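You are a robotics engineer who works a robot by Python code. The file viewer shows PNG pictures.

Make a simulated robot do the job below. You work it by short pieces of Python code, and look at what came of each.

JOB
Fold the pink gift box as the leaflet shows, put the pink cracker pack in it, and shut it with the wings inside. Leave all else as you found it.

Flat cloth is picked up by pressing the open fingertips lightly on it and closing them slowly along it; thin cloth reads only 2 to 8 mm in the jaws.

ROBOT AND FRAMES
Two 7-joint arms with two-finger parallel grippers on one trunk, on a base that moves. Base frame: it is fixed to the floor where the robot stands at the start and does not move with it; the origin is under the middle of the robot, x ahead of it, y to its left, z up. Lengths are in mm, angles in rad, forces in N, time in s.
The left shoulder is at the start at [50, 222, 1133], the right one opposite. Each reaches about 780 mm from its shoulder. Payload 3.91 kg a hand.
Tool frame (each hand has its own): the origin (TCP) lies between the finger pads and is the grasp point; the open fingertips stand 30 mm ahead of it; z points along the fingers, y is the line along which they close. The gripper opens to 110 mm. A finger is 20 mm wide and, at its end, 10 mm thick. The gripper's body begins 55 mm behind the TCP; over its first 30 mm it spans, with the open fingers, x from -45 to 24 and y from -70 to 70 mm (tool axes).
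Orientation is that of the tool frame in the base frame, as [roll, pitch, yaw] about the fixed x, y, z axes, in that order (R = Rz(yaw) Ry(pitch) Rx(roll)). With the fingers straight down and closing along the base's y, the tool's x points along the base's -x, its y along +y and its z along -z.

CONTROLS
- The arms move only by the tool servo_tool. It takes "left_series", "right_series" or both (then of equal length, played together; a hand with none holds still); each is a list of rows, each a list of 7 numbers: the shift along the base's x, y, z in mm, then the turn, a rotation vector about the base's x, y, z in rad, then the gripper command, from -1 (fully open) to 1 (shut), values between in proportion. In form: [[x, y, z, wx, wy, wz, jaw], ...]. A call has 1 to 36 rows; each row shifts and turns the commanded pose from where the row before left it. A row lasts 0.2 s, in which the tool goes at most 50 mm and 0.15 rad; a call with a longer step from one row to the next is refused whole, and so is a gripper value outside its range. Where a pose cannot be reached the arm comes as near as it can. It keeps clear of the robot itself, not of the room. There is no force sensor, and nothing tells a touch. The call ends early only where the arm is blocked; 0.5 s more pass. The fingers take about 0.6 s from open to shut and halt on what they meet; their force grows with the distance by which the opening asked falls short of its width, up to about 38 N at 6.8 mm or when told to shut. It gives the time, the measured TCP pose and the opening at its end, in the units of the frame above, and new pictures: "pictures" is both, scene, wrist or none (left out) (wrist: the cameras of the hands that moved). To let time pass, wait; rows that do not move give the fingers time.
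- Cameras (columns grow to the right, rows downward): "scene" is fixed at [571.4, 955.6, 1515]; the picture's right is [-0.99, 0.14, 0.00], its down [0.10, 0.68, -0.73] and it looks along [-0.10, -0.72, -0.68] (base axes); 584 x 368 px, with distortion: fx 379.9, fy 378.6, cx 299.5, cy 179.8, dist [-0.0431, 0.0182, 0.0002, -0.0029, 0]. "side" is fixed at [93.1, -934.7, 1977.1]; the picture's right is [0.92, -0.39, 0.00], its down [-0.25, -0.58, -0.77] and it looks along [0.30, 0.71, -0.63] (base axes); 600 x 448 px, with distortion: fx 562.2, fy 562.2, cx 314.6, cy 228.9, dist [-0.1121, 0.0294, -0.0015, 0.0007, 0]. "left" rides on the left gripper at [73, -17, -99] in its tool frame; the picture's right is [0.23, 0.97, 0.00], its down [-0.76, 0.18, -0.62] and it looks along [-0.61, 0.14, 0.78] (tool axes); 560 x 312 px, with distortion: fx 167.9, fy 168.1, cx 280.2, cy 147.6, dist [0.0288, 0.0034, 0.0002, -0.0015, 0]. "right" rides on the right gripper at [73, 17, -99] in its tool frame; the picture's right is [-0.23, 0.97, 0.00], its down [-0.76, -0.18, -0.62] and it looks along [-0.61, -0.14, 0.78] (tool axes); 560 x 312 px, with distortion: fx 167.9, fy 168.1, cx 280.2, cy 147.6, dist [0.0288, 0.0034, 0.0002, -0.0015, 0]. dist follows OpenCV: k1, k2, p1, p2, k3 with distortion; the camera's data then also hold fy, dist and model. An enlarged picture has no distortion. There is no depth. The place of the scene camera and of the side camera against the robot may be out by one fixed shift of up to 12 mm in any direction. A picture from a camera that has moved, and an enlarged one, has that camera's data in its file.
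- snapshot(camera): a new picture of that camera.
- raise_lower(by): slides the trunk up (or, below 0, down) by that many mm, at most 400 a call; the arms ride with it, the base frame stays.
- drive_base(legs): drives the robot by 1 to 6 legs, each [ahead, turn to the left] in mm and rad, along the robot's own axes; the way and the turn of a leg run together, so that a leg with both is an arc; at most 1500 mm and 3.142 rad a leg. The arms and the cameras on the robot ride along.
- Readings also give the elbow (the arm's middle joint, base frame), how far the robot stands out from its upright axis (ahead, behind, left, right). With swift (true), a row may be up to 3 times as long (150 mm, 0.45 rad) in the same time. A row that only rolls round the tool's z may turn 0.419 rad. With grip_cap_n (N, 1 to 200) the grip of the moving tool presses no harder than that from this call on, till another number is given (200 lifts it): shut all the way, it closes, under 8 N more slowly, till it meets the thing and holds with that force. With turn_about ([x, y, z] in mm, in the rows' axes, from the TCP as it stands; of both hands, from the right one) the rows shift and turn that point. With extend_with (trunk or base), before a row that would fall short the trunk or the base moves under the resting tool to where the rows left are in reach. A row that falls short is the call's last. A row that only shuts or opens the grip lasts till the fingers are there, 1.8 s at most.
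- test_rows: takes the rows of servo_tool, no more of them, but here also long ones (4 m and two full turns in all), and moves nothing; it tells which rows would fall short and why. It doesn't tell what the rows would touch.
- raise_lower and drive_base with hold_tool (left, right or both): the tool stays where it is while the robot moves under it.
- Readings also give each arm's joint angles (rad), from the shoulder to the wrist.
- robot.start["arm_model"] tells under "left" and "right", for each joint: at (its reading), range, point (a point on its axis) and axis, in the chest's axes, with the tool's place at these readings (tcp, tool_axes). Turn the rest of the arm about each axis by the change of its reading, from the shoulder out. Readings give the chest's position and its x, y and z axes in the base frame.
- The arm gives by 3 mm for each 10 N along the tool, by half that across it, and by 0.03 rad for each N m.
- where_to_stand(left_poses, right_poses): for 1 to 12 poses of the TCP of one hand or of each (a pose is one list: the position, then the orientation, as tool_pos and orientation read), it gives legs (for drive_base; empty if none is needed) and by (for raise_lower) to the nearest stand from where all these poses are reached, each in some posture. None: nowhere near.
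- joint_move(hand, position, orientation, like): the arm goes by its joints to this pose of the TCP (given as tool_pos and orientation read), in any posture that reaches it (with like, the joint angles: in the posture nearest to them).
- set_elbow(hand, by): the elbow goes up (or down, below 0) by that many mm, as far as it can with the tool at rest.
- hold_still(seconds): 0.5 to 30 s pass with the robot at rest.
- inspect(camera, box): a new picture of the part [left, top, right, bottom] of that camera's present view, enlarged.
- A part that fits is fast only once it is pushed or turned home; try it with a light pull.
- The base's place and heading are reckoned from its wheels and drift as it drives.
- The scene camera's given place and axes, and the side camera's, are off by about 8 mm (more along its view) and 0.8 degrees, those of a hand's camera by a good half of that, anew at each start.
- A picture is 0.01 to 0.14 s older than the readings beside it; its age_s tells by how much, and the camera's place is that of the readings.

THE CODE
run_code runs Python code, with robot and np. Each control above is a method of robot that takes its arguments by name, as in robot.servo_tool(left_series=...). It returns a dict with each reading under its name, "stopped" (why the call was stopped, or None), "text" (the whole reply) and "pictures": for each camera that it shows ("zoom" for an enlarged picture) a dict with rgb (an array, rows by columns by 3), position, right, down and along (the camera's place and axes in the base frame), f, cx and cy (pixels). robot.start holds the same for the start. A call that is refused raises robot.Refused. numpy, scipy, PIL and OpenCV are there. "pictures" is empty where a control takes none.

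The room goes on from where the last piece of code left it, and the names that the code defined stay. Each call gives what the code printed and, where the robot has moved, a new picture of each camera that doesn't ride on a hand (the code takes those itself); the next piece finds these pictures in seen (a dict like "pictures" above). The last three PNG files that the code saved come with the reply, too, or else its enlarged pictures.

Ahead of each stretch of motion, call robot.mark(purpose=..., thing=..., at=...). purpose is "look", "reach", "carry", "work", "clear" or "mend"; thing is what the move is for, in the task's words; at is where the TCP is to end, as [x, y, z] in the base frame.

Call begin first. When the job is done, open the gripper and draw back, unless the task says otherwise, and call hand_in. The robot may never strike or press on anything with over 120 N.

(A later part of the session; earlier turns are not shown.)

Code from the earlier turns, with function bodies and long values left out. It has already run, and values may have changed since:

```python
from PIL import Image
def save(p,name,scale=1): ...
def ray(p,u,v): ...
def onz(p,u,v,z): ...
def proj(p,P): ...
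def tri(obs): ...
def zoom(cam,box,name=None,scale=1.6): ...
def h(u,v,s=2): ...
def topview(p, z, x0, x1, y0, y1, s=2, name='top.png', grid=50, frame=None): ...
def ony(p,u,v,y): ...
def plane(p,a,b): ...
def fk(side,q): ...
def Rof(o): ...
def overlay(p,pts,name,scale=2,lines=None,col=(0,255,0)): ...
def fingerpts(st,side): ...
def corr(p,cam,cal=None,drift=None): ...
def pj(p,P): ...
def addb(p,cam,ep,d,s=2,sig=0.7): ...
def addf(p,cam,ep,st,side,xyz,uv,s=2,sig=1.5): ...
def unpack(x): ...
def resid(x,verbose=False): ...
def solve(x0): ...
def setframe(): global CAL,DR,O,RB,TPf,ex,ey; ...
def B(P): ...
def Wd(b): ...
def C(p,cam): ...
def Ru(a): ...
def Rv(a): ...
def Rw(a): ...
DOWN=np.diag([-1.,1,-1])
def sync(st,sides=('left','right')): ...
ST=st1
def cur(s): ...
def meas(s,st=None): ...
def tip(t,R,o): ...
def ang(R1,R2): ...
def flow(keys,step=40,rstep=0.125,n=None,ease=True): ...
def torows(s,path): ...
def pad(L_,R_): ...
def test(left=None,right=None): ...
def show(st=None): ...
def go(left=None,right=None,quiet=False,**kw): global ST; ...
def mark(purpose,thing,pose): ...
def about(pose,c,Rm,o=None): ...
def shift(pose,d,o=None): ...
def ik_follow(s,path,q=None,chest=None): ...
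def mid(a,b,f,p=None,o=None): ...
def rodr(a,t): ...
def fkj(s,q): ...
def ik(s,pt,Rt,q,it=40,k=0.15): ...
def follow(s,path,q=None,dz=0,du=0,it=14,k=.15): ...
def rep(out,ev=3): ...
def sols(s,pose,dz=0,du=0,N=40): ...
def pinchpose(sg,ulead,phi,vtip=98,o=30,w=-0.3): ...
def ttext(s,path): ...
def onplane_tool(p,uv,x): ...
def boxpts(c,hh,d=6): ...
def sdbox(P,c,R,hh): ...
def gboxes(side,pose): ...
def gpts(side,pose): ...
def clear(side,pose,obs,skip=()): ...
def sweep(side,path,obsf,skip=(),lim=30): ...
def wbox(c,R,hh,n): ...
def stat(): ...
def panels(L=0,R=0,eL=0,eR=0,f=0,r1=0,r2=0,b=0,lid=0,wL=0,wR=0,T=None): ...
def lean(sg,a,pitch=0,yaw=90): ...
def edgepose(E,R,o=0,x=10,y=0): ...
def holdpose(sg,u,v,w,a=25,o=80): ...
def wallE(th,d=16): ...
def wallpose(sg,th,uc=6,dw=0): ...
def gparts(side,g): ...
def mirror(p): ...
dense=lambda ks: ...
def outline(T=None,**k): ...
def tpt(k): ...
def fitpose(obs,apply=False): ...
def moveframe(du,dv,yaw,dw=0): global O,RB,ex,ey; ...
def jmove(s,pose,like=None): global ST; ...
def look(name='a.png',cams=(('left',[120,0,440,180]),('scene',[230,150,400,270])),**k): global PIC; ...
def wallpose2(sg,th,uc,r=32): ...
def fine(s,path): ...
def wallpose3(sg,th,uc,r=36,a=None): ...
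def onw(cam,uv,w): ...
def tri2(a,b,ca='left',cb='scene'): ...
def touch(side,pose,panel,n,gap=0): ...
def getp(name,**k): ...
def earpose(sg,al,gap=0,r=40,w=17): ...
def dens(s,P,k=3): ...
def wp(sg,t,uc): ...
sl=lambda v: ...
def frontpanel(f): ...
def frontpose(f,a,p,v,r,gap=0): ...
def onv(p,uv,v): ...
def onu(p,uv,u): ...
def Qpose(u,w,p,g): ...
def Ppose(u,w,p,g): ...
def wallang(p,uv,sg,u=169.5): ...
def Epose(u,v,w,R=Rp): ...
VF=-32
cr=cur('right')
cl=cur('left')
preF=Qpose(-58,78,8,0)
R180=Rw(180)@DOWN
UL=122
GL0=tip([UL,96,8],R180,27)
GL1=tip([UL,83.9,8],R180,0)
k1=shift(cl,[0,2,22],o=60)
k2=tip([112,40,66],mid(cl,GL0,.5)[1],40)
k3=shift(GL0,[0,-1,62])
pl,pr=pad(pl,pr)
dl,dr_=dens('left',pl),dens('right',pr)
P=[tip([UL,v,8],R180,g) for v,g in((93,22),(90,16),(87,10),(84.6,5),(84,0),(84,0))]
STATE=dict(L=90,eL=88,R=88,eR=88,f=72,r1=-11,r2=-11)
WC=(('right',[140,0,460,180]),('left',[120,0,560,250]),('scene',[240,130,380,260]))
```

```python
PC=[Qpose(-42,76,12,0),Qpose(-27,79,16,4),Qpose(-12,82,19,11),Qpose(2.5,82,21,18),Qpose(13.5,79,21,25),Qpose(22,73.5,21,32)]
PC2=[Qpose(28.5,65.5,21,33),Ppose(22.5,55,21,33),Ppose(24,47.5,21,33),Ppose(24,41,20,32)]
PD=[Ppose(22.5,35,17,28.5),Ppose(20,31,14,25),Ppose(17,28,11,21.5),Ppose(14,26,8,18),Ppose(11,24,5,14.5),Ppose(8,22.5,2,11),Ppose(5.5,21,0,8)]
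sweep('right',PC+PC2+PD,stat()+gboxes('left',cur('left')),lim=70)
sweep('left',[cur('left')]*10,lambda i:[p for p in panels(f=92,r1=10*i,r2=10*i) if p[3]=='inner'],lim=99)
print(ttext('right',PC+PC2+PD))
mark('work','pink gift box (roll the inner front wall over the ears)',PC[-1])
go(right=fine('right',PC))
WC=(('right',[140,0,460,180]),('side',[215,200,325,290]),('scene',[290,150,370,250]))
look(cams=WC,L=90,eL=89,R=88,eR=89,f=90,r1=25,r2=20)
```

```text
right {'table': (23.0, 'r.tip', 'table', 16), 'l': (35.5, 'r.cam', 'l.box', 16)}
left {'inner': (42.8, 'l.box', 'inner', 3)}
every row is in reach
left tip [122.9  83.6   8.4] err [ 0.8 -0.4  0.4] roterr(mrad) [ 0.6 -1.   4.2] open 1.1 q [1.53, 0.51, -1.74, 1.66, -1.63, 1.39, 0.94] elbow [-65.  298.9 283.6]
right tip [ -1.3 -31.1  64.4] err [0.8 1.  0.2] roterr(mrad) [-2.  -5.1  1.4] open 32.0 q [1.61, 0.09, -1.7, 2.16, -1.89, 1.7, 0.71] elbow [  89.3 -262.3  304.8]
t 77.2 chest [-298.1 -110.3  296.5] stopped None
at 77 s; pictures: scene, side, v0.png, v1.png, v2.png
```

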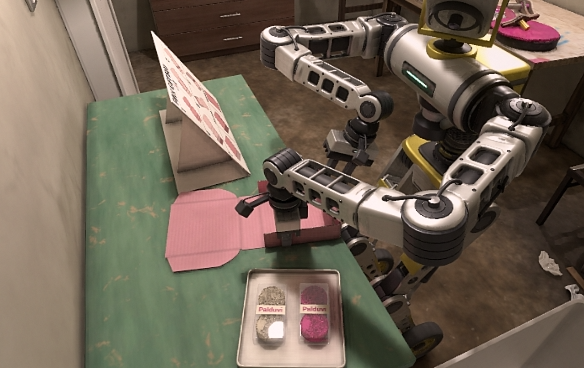

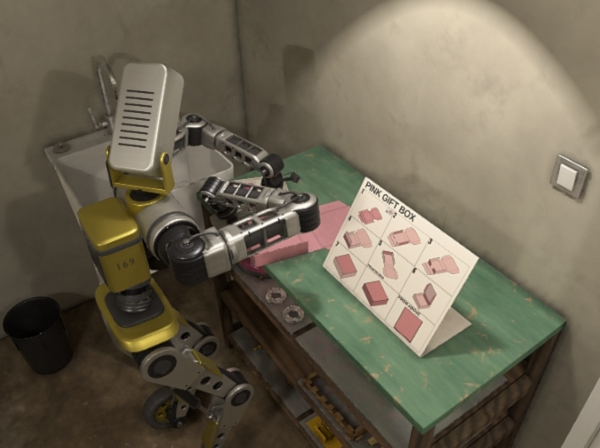

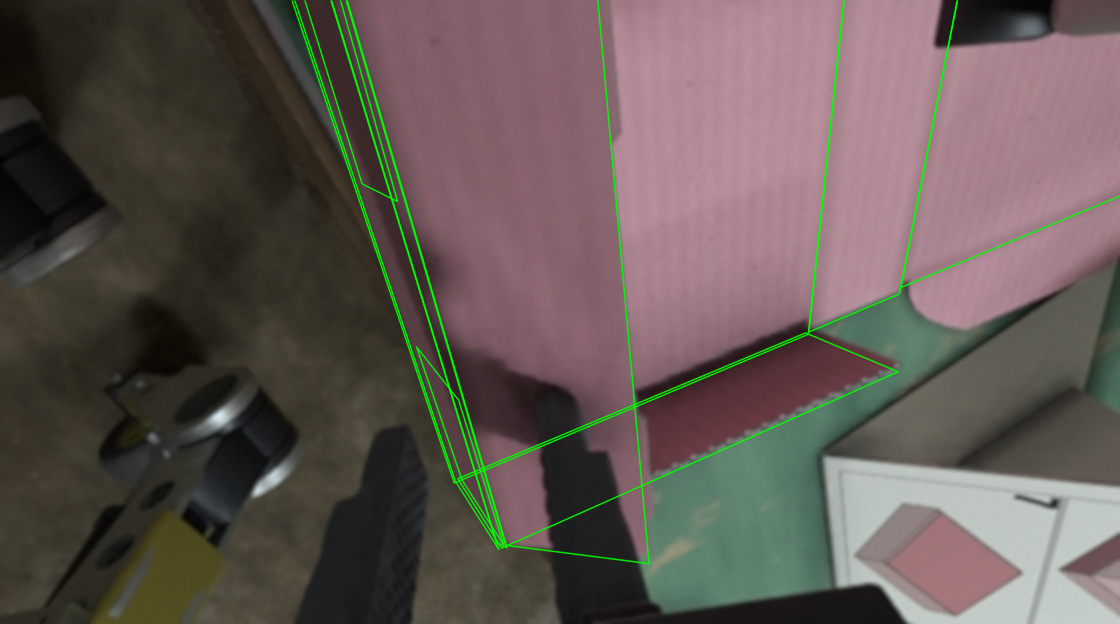

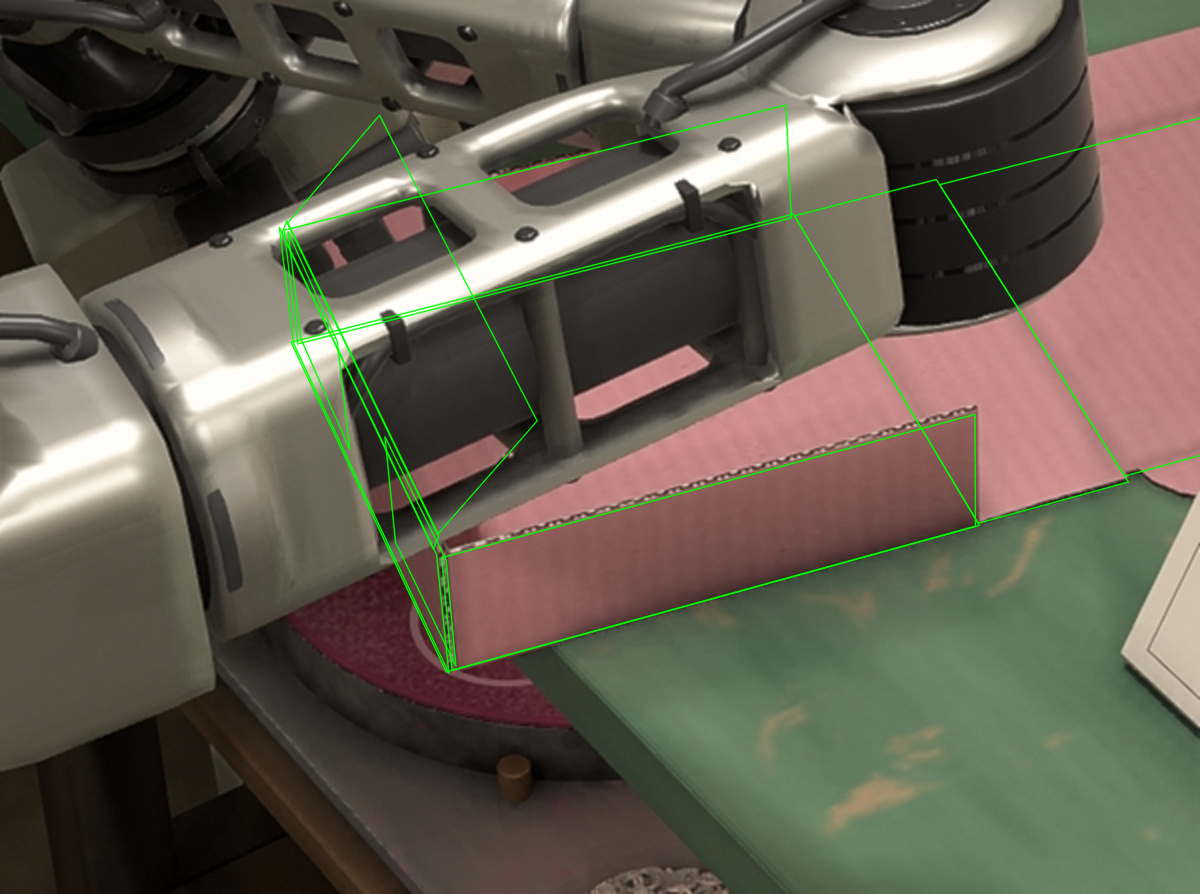

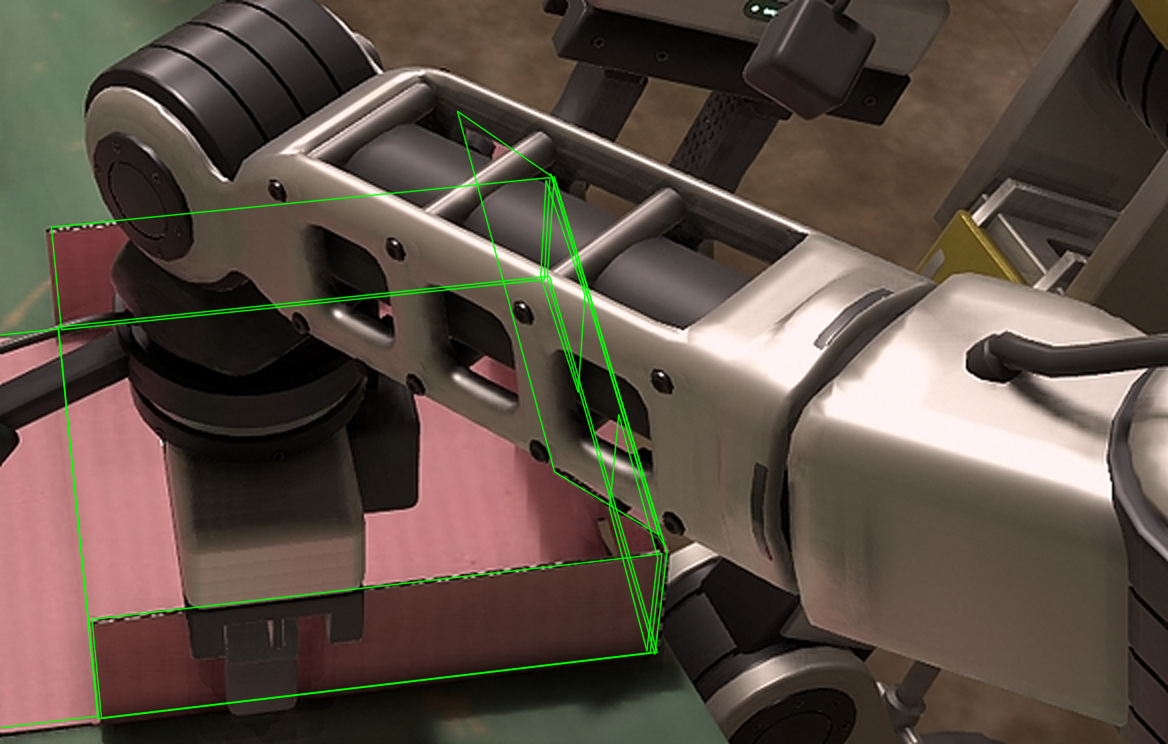

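```python
mark('work','pink gift box (roll the inner front wall over the ears)',PC2[-1])
go(right=fine('right',PC2))
look(cams=WC,L=90,eL=89,R=88,eR=89,f=90,r1=60,r2=52)
```

```text
left tip [122.3  83.4   8.4] err [ 0.2 -0.6  0.4] roterr(mrad) [ 0.6 -1.   2.2] open 1.1 q [1.53, 0.52, -1.74, 1.66, -1.63, 1.39, 0.94] elbow [-65.  298.9 283.6]
right tip [  8.2 -30.6  35.7] err [-0.8  1.4  0.1] roterr(mrad) [ 0.  -2.5  2.4] open 32.7 q [1.56, 0.12, -1.76, 2.12, -1.96, 1.63, 0.67] elbow [  90.1 -265.1  293. ]
t 78.4 chest [-298.3 -110.2  296.4] stopped None
at 78 s; pictures: scene, side, v0.png, v1.png, v2.png
```

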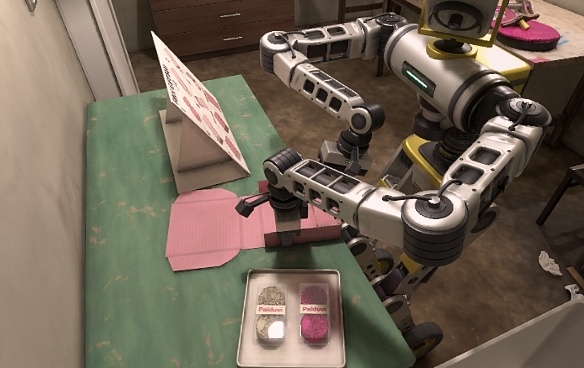

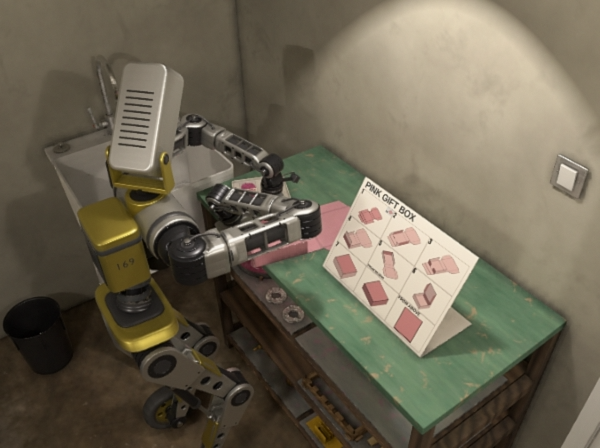

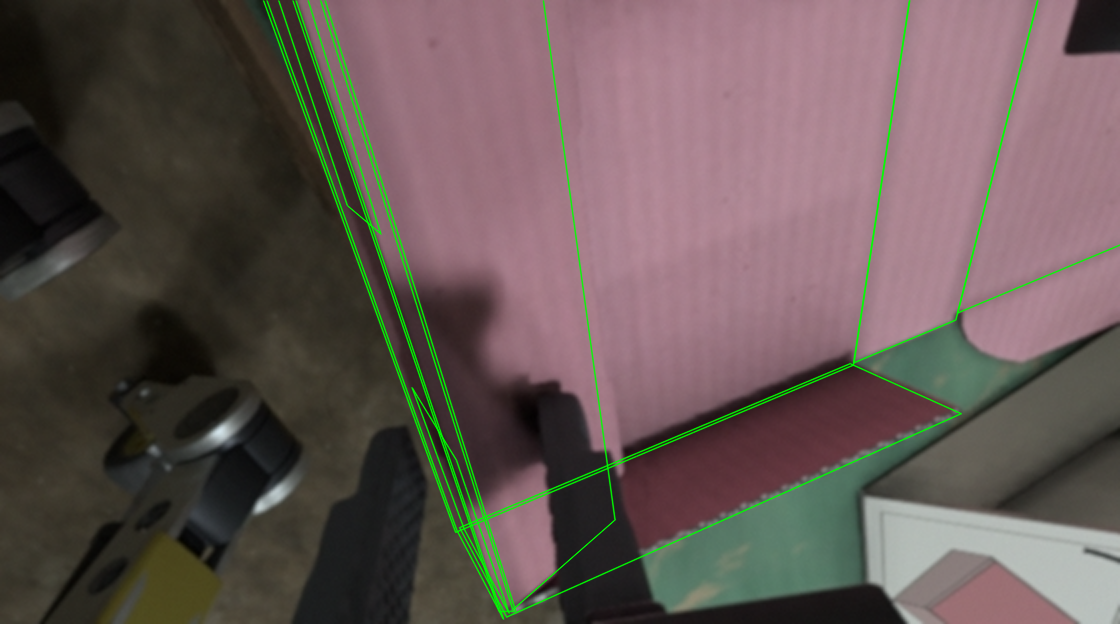

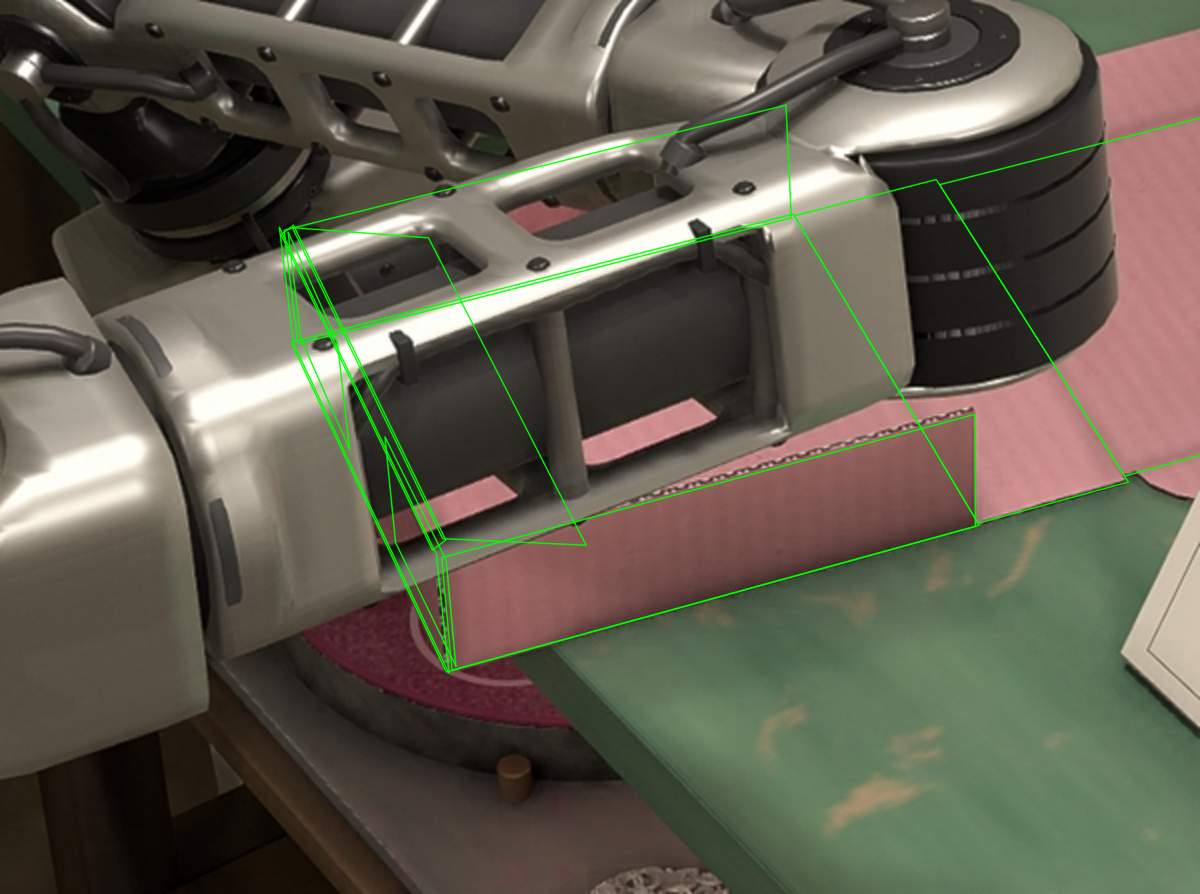

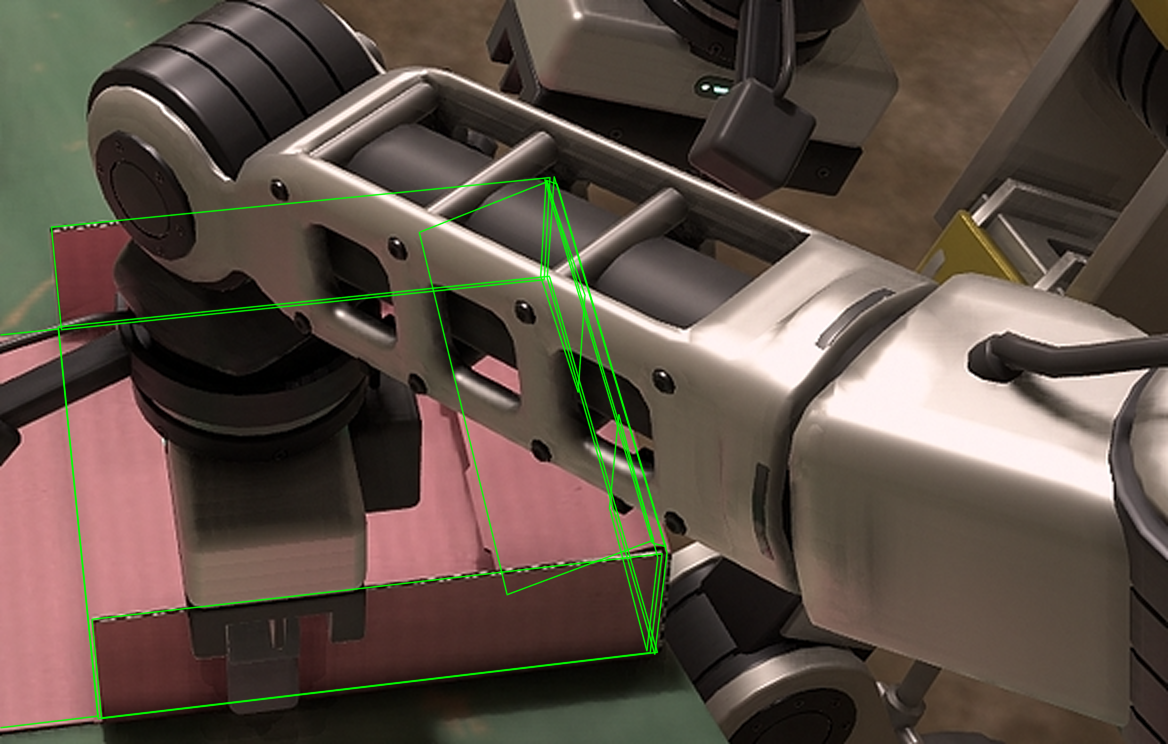

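```python
PD=[Ppose(22.5,36,17,28.5),Ppose(20,32,14,25),Ppose(17,29,11,21.5),Ppose(14,27,8,18),Ppose(11,25,5,14.5),Ppose(8,23.5,2,11),Ppose(5.2,22,0,8)]
last=tip([0.9,VF,20],lean(-1,0,0),4)
mark('work','pink gift box (press the inner wall against the ears)',last)
go(right=fine('right',PD+[last,last]),grip_cap_n=25)
WC=(('right',[200,30,380,140]),('side',[235,235,295,285]),('scene',[300,175,355,250]))
look(cams=WC,L=90,eL=90,R=90,eR=90,f=90,r1=90,r2=90)
```

```text
left tip [122.4  83.4   8.7] err [ 0.3 -0.6  0.7] roterr(mrad) [ 1.6 -3.   3.2] open 1.1 q [1.53, 0.52, -1.74, 1.66, -1.63, 1.39, 0.94] elbow [-59.1 300.8 281.5]
right tip [  4.2 -31.3  27.3] err [2.6 0.7 7.3] roterr(mrad) [  1.  -22.6   3.4] open 12.1 q [1.48, 0.23, -1.66, 1.98, -1.72, 1.52, 0.4] elbow [  98.2 -305.   263.1]
t 80.3 chest [-298.6 -110.4  296.7] stopped None
at 80 s; pictures: scene, side, v0.png, v1.png, v2.png
```

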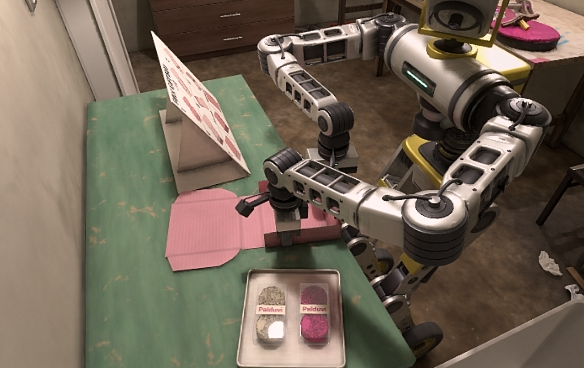

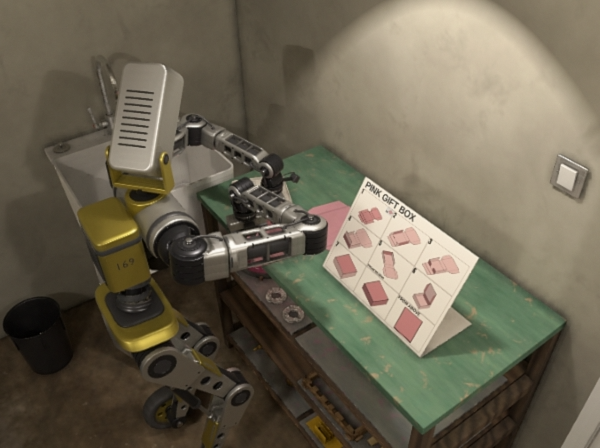

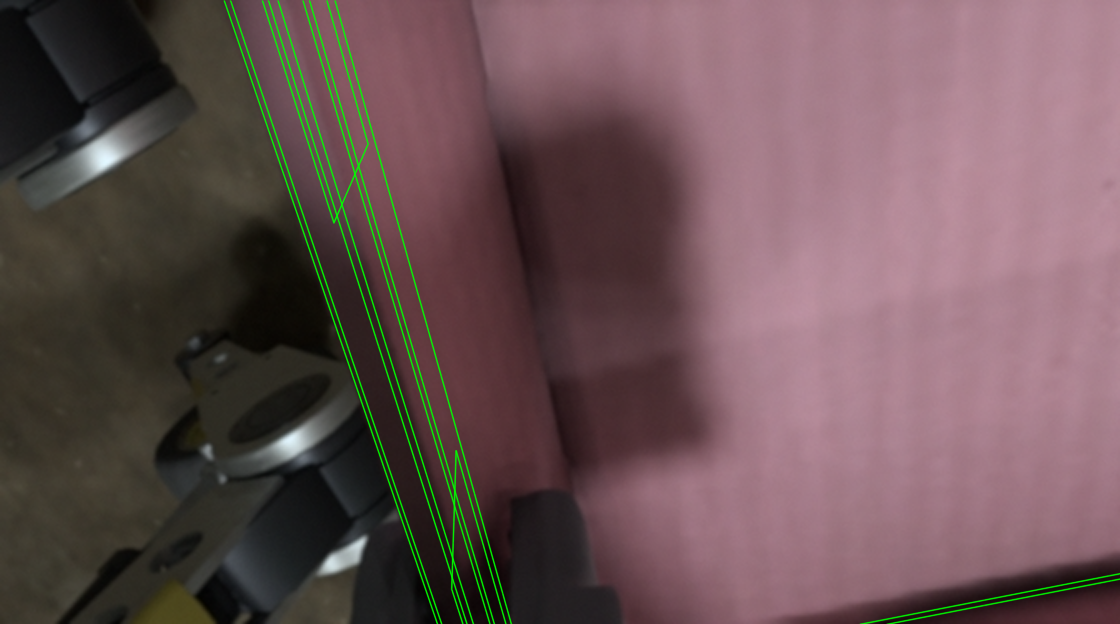

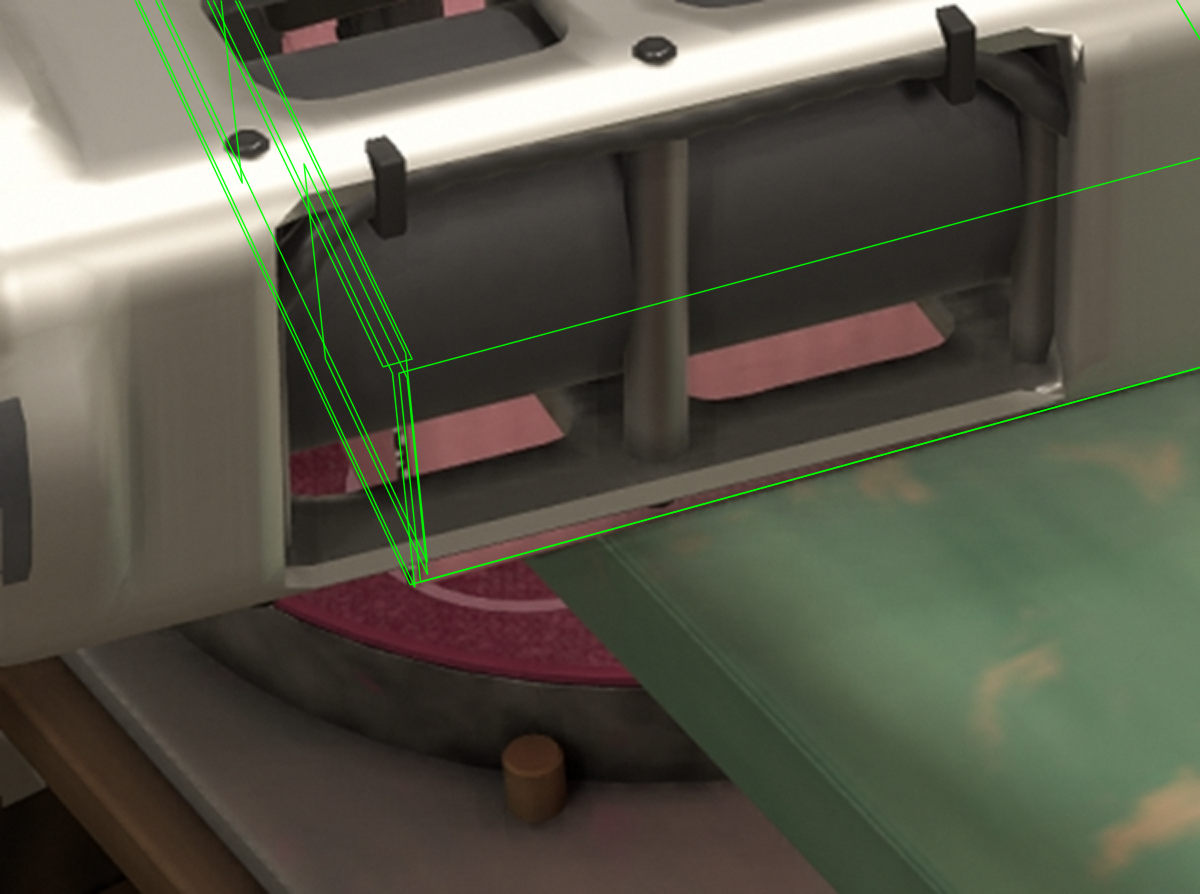

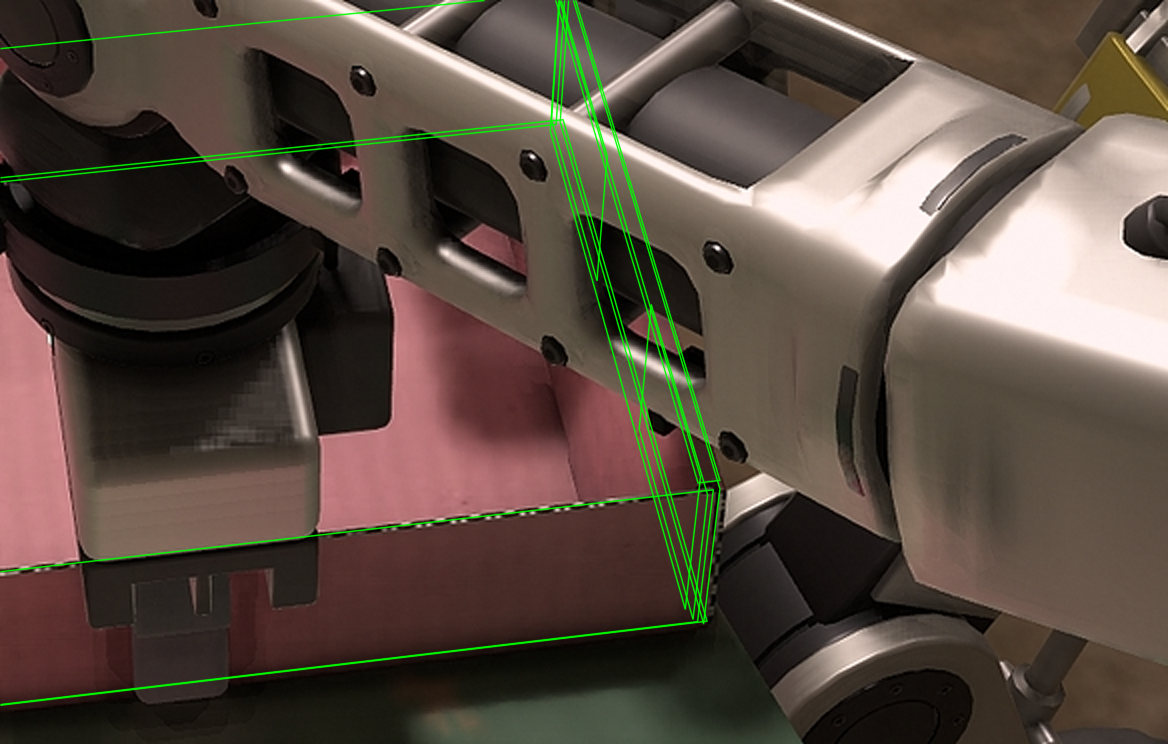

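```python
def line2d(p,uvs):
    "plane through camera and picture line, cut with v=const planes -> a*u+b*w=c"
    o,d1=ray(p,*h(*uvs[0])); _,d2=ray(p,*h(*uvs[1])); n=RB.T@np.cross(d1,d2); o=B(o); n/=np.hypot(n[0],n[2]); return n,o
n1,o1=line2d(PIC['right'],[(472,0),(575,470)]); n2,o2=line2d(PIC['scene'],[(520,240),(578,500)])
print(n1,o1,n2,o2)
for v in(0,40): print(np.linalg.solve([[n1[0],n1[2]],[n2[0],n2[2]]],[n1@o1-n1[1]*v,n2@o2-n2[1]*v]))
for w in(0,3,6): print(w,onw('right',(472,0),w),onw('right',(575,470),w),onw('scene',(520,240),w),onw('scene',(578,500),w))
a=C(zoom('right',[215,0,345,130]),'right'); im=overlay(a,None,None,2); Image.fromarray(np.clip((im/255.)**.65*300,0,255).astype(np.uint8)).save('a.png')
b=C(zoom('scene',[315,205,350,245]),'scene'); im=overlay(b,None,None,2); Image.fromarray(np.clip((im/255.)**.65*300,0,255).astype(np.uint8)).save('b.png')
```

```text
[-1. -0.  0.] [ 23.1  48.5 159.5] [ 1.  -0.  -0.2] [172.2 605.5 688.4]
[21.  11.4]
[20.4  2. ]
0 [20.3 38.2  0. ] [ 21.2 -34.3   0. ] [ 17.5 -42.3   0. ] [20.1 44.1  0. ]
3 [20.4 38.4  3. ] [ 21.2 -32.8   3. ] [ 18.1 -39.5   3. ] [20.8 46.6  3. ]
6 [20.5 38.6  6. ] [ 21.2 -31.2   6. ] [ 18.8 -36.7   6. ] [21.4 49.   6. ]
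at 80 s; pictures: a.png, b.png
```

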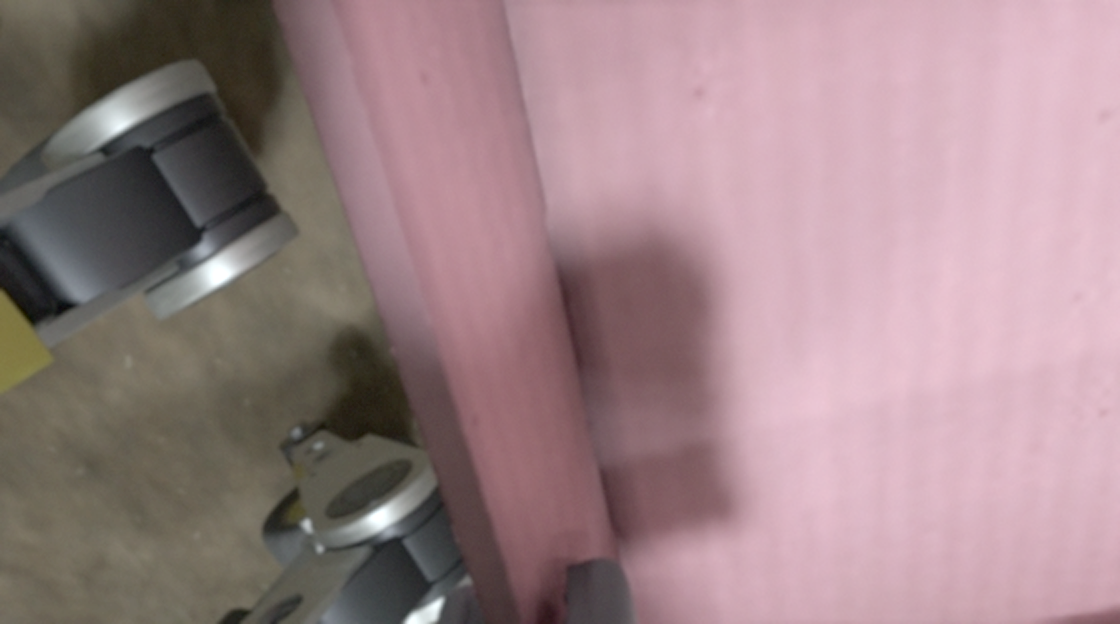

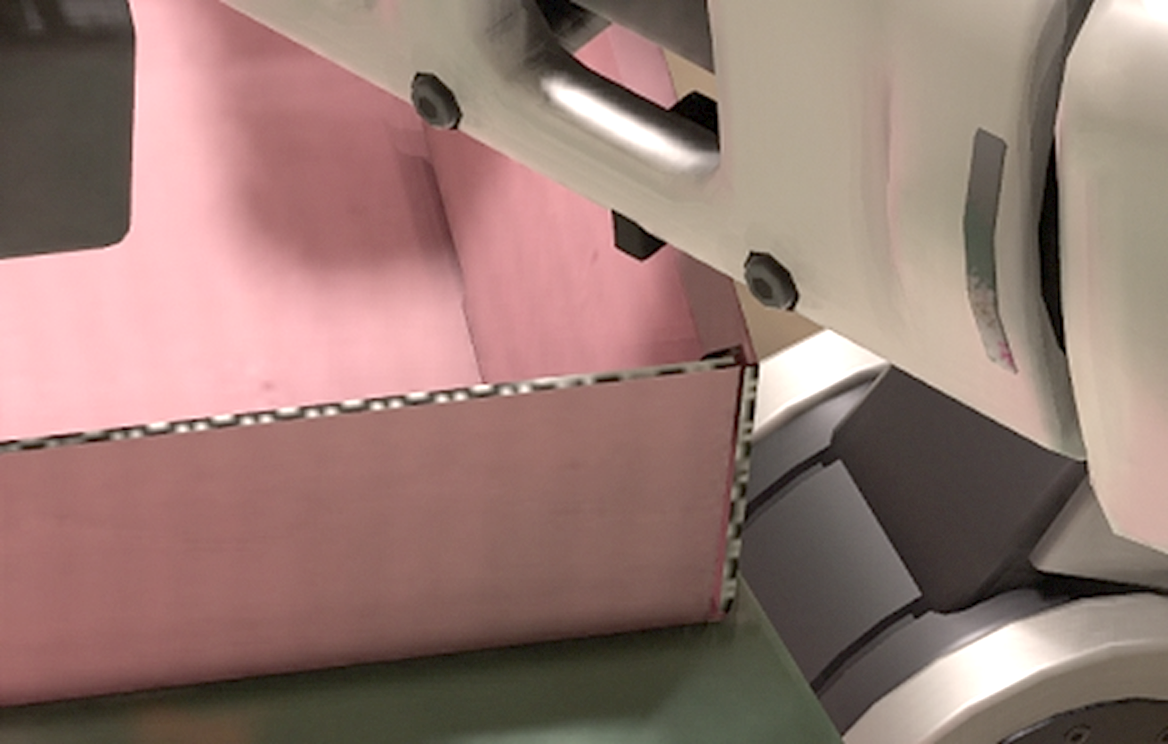

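```python
def TP_(t,p,w,pitch=0): return tip([(t+p)/2,VF,w],lean(-1,0,pitch),p-t)
P=[TP_(-3.5,12,27),TP_(-3.5,15.5,19),TP_(-3.5,19,11),TP_(-3.2,15.5,11.5),TP_(-3,12,12),TP_(-3,8.5,12.6),TP_(-3,5,13)]
last=tip([0.5,VF,13],lean(-1,0,0),0)
mark('work','pink gift box (press the inner wall against the ears)',last)
go(right=P+[last,last],grip_cap_n=200)
def bright(cam,box,name,g=.65):
    a=C(zoom(cam,box),cam); im=overlay(a,None,None,2); Image.fromarray(np.clip((im/255.)**g*290,0,255).astype(np.uint8)).save(name); return a
a=bright('right',[215,0,345,130],'a.png'); b=bright('scene',[315,205,350,245],'b.png')
```

```text
left tip [122.4  84.4   8.6] err [0.3 0.4 0.6] roterr(mrad) [ 0.6 -1.  -0.8] open 1.1 q [1.53, 0.51, -1.74, 1.66, -1.63, 1.39, 0.94] elbow [-61.4 300.6 280.1]
right tip [  0.9 -32.   12.1] err [ 0.5  0.  -0.9] roterr(mrad) [ 1.   2.6 -1.6] open 6.0 q [1.45, 0.24, -1.68, 1.98, -1.74, 1.49, 0.4] elbow [  93.  -303.1  255.6]
t 82.5 chest [-298.2 -110.2  296.4] stopped None
at 83 s; pictures: scene, side, a.png, b.png
```

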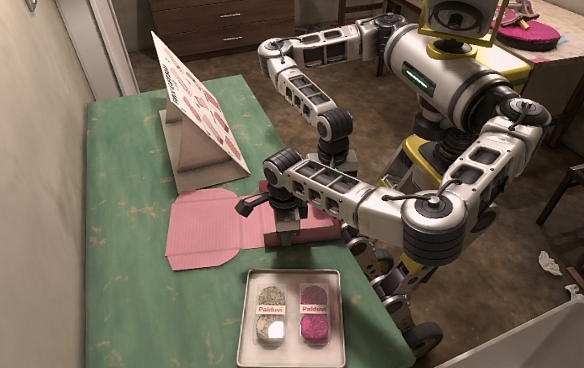

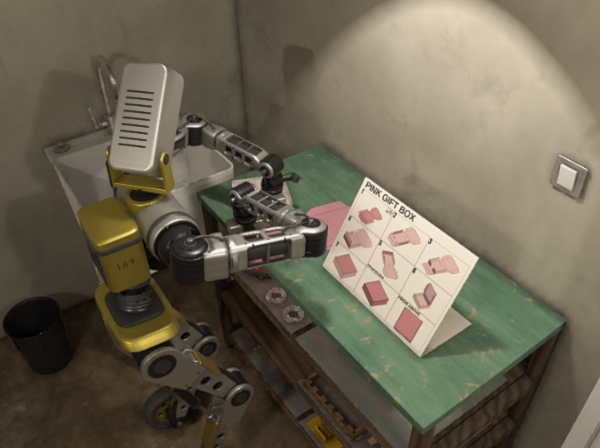

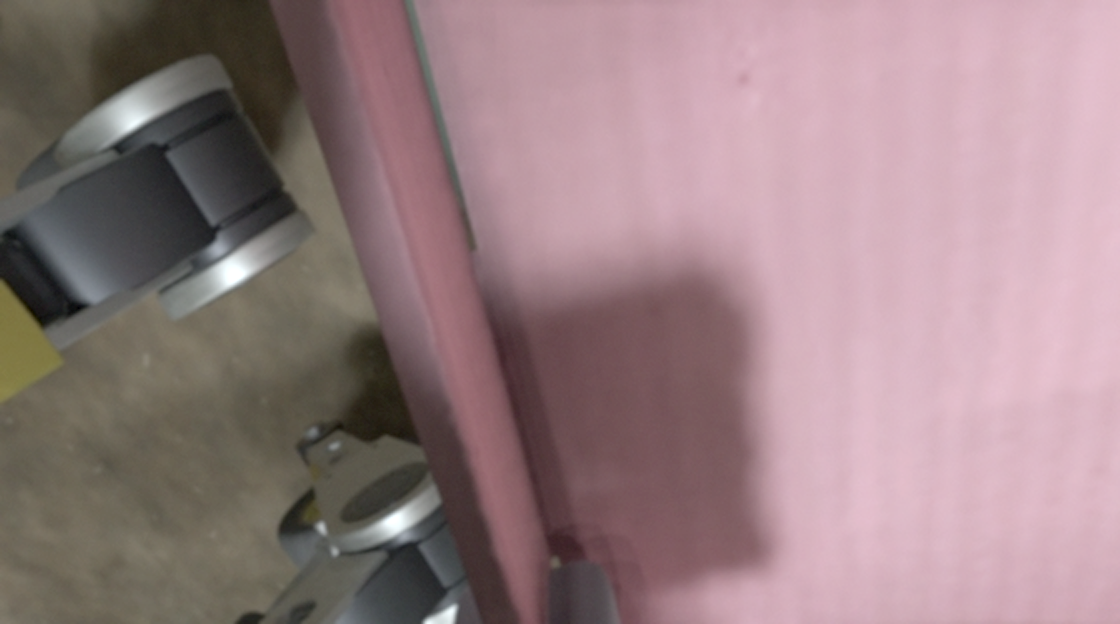

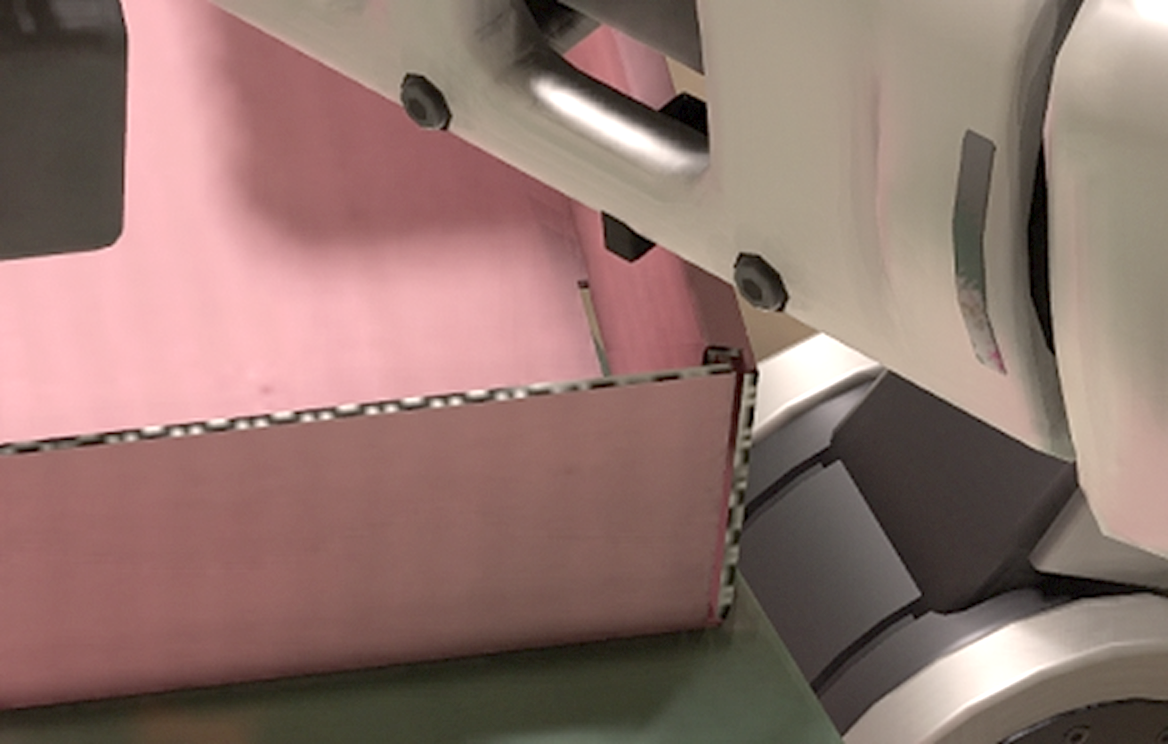

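```python
a=bright('right',[235,0,295,65],'a.png',.8); b=bright('scene',[328,218,342,232],'b.png',.7)
print([onw.__name__]); 
PIC['right']=a
```

```text
['onw']
at 83 s; pictures: a.png, b.png
```

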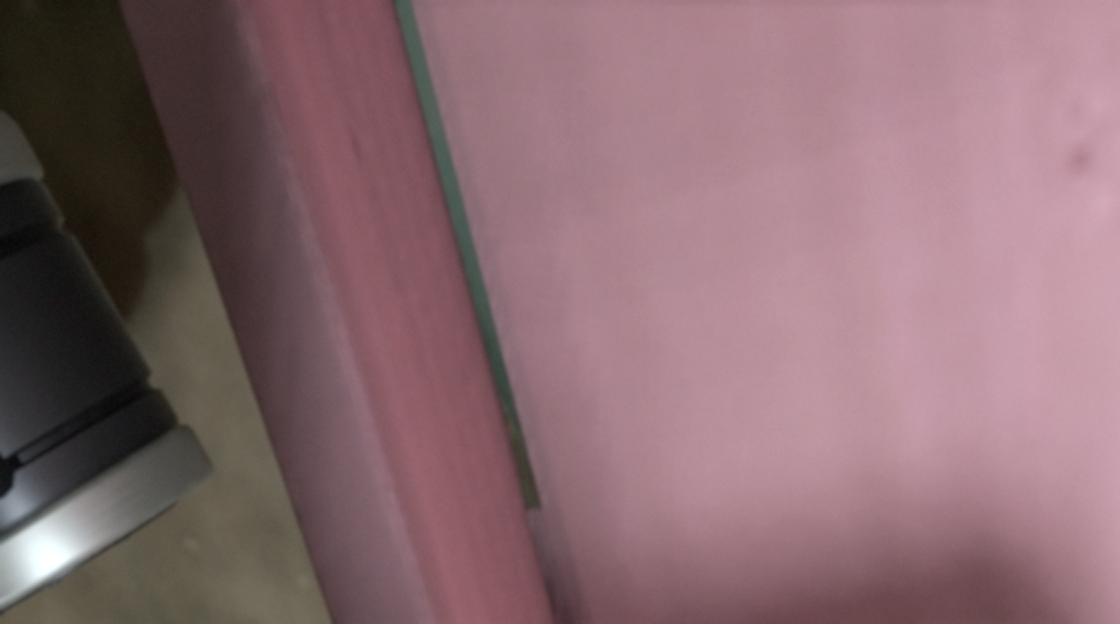

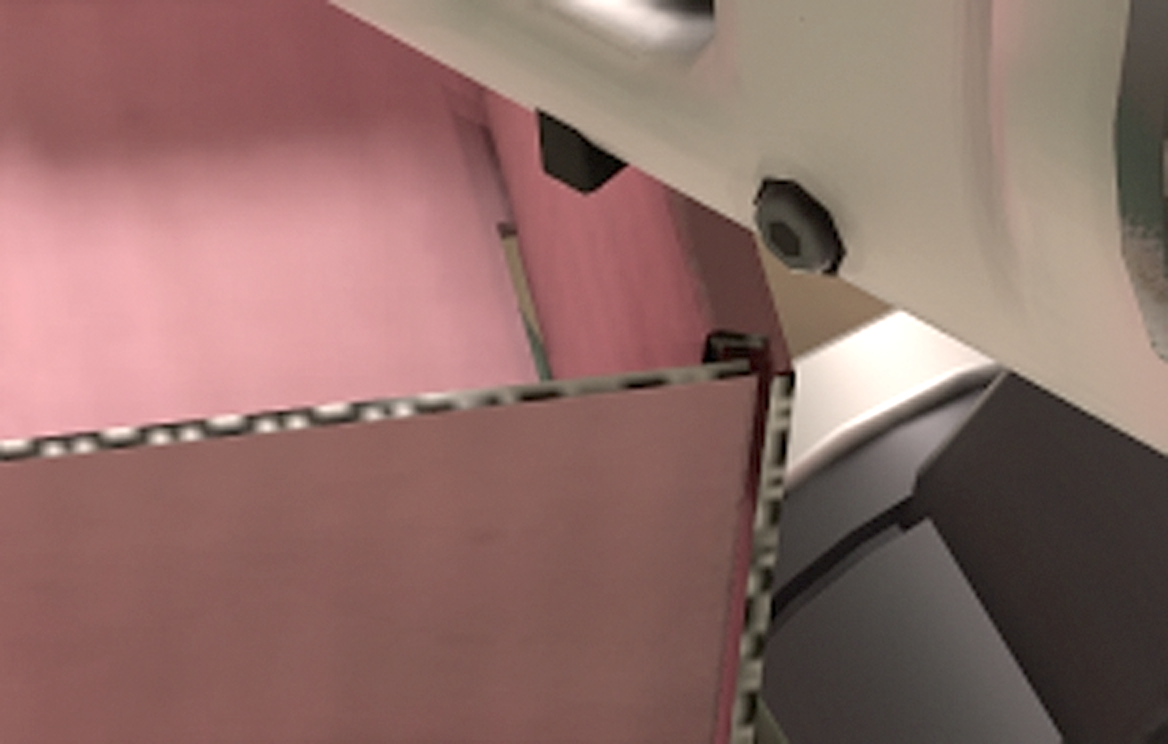

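```python
print(ST['text'])
c=cur('right')
mark('work','pink gift box (press the inner wall down so the tabs seat)',shift(c,[0,0,-5]))
go(right=[shift(c,[0,0,-2]),shift(c,[0,0,-4]),shift(c,[0,0,-6])],grip_cap_n=12)
print(ST['text'])
a=bright('scene',[328,218,342,232],'a.png',.7)
c=cur('right')
go(right=[shift(c,[0,0,1],o=15),shift(c,[0,0,3],o=20),shift(c,[0,0,3],o=20)])
print(ST['text'])
a=bright('right',[215,0,345,130],'b.png'); b=bright('scene',[328,218,342,232],'c.png',.7)
```

```text
t: 82.5
left_tool_pos: [508.4, 434.1, 880.2]
left_orientation: [-3.141, -0.001, -0.004]
left_opening: 1.1
left_joint angles: [1.529, 0.511, -1.737, 1.656, -1.627, 1.388, 0.935]
left_elbow: [325.3, 650.9, 1121.7]
right_tool_pos: [386.7, 318.1, 883.7]
right_orientation: [-3.139, -0.001, 1.566]
right_opening: 6.0
right_joint angles: [1.447, 0.236, -1.677, 1.976, -1.735, 1.494, 0.4]
right_elbow: [477.8, 46.7, 1097.2]
right joints allow a turn about the tool's z of: [2.793, -3.316]
trunk travel left (down, up): [-378.0, 105.0]
robot x, y, heading: [87.2, 242.8, 0.212]
stands out: [553.0, 293.0, 415.0, 327.0]
chest position: [87.2, 240.8, 1138.0]
chest axes: [[0.9774, 0.2113, 0.0], [-0.2113, 0.9774, 0.0], [0.0, 0.0, 1.0]]
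left tip [122.3  84.1   9.1] err [0.1 0.1 1.1] roterr(mrad) [ 0.6 -5.  -0.8] open 1.1 q [1.53, 0.51, -1.74, 1.66, -1.63, 1.39, 0.94] elbow [-63.8 299.7 280.9]
right tip [  1.7 -30.4  11.1] err [1.2 1.5 4.1] roterr(mrad) [ 3.   0.6 -1.6] open 6.5 q [1.44, 0.24, -1.68, 1.98, -1.74, 1.49, 0.4] elbow [  92.  -302.1  257.3]
t 83.4 chest [-298.7 -110.4  296.6] stopped None
t: 83.4
left_tool_pos: [508.2, 433.8, 880.7]
left_orientation: [-3.141, -0.005, -0.004]
left_opening: 1.1
left_joint angles: [1.529, 0.513, -1.737, 1.658, -1.63, 1.386, 0.937]
left_elbow: [322.9, 650.0, 1122.5]
right_tool_pos: [387.4, 319.6, 882.7]
right_orientation: [-3.141, -0.003, 1.566]
right_opening: 6.5
right_joint angles: [1.442, 0.237, -1.679, 1.976, -1.742, 1.491, 0.4]
right_elbow: [476.8, 47.7, 1098.9]
right joints allow a turn about the tool's z of: [2.793, -3.316]
trunk travel left (down, up): [-378.0, 105.0]
robot x, y, heading: [87.2, 242.8, 0.212]
stands out: [553.0, 293.0, 415.0, 328.0]
chest position: [86.7, 240.6, 1138.2]
chest axes: [[0.9774, 0.2113, 0.0007], [-0.2113, 0.9774, 0.0001], [-0.0006, -0.0002, 1.0]]
left tip [121.8  83.1   8.9] err [-0.2 -0.9  0.9] roterr(mrad) [ 0.6 -0.  -1.8] open 1.1 q [1.53, 0.51, -1.74, 1.66, -1.62, 1.39, 0.94] elbow [-61.1 300.7 279.4]
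right tip [ -0.1 -31.8   8.6] err [-0.6  0.1 -1.4] roterr(mrad) [ 3.   0.6 -1.6] open 20.2 q [1.44, 0.24, -1.68, 1.98, -1.75, 1.49, 0.4] elbow [  93.2 -305.3  258.2]
t 84.3 chest [-298.2 -110.2  296.3] stopped None
t: 84.3
left_tool_pos: [507.9, 432.8, 880.5]
left_orientation: [-3.141, 0.0, -0.005]
left_opening: 1.1
left_joint angles: [1.527, 0.511, -1.737, 1.658, -1.625, 1.388, 0.937]
left_elbow: [325.6, 651.0, 1121.0]
right_tool_pos: [385.6, 318.2, 880.2]
right_orientation: [-3.141, -0.003, 1.566]
right_opening: 20.2
right_joint angles: [1.44, 0.237, -1.682, 1.977, -1.747, 1.487, 0.401]
right_elbow: [478.0, 44.5, 1099.8]
right joints allow a turn about the tool's z of: [2.793, -3.316]
trunk travel left (down, up): [-378.0, 105.0]
robot x, y, heading: [87.2, 242.8, 0.212]
stands out: [553.0, 293.0, 415.0, 328.0]
chest position: [87.2, 240.8, 1137.9]
chest axes: [[0.9774, 0.2113, 0.0], [-0.2113, 0.9774, 0.0], [0.0, 0.0, 1.0]]
at 84 s; pictures: scene, side, a.png, b.png, c.png
```

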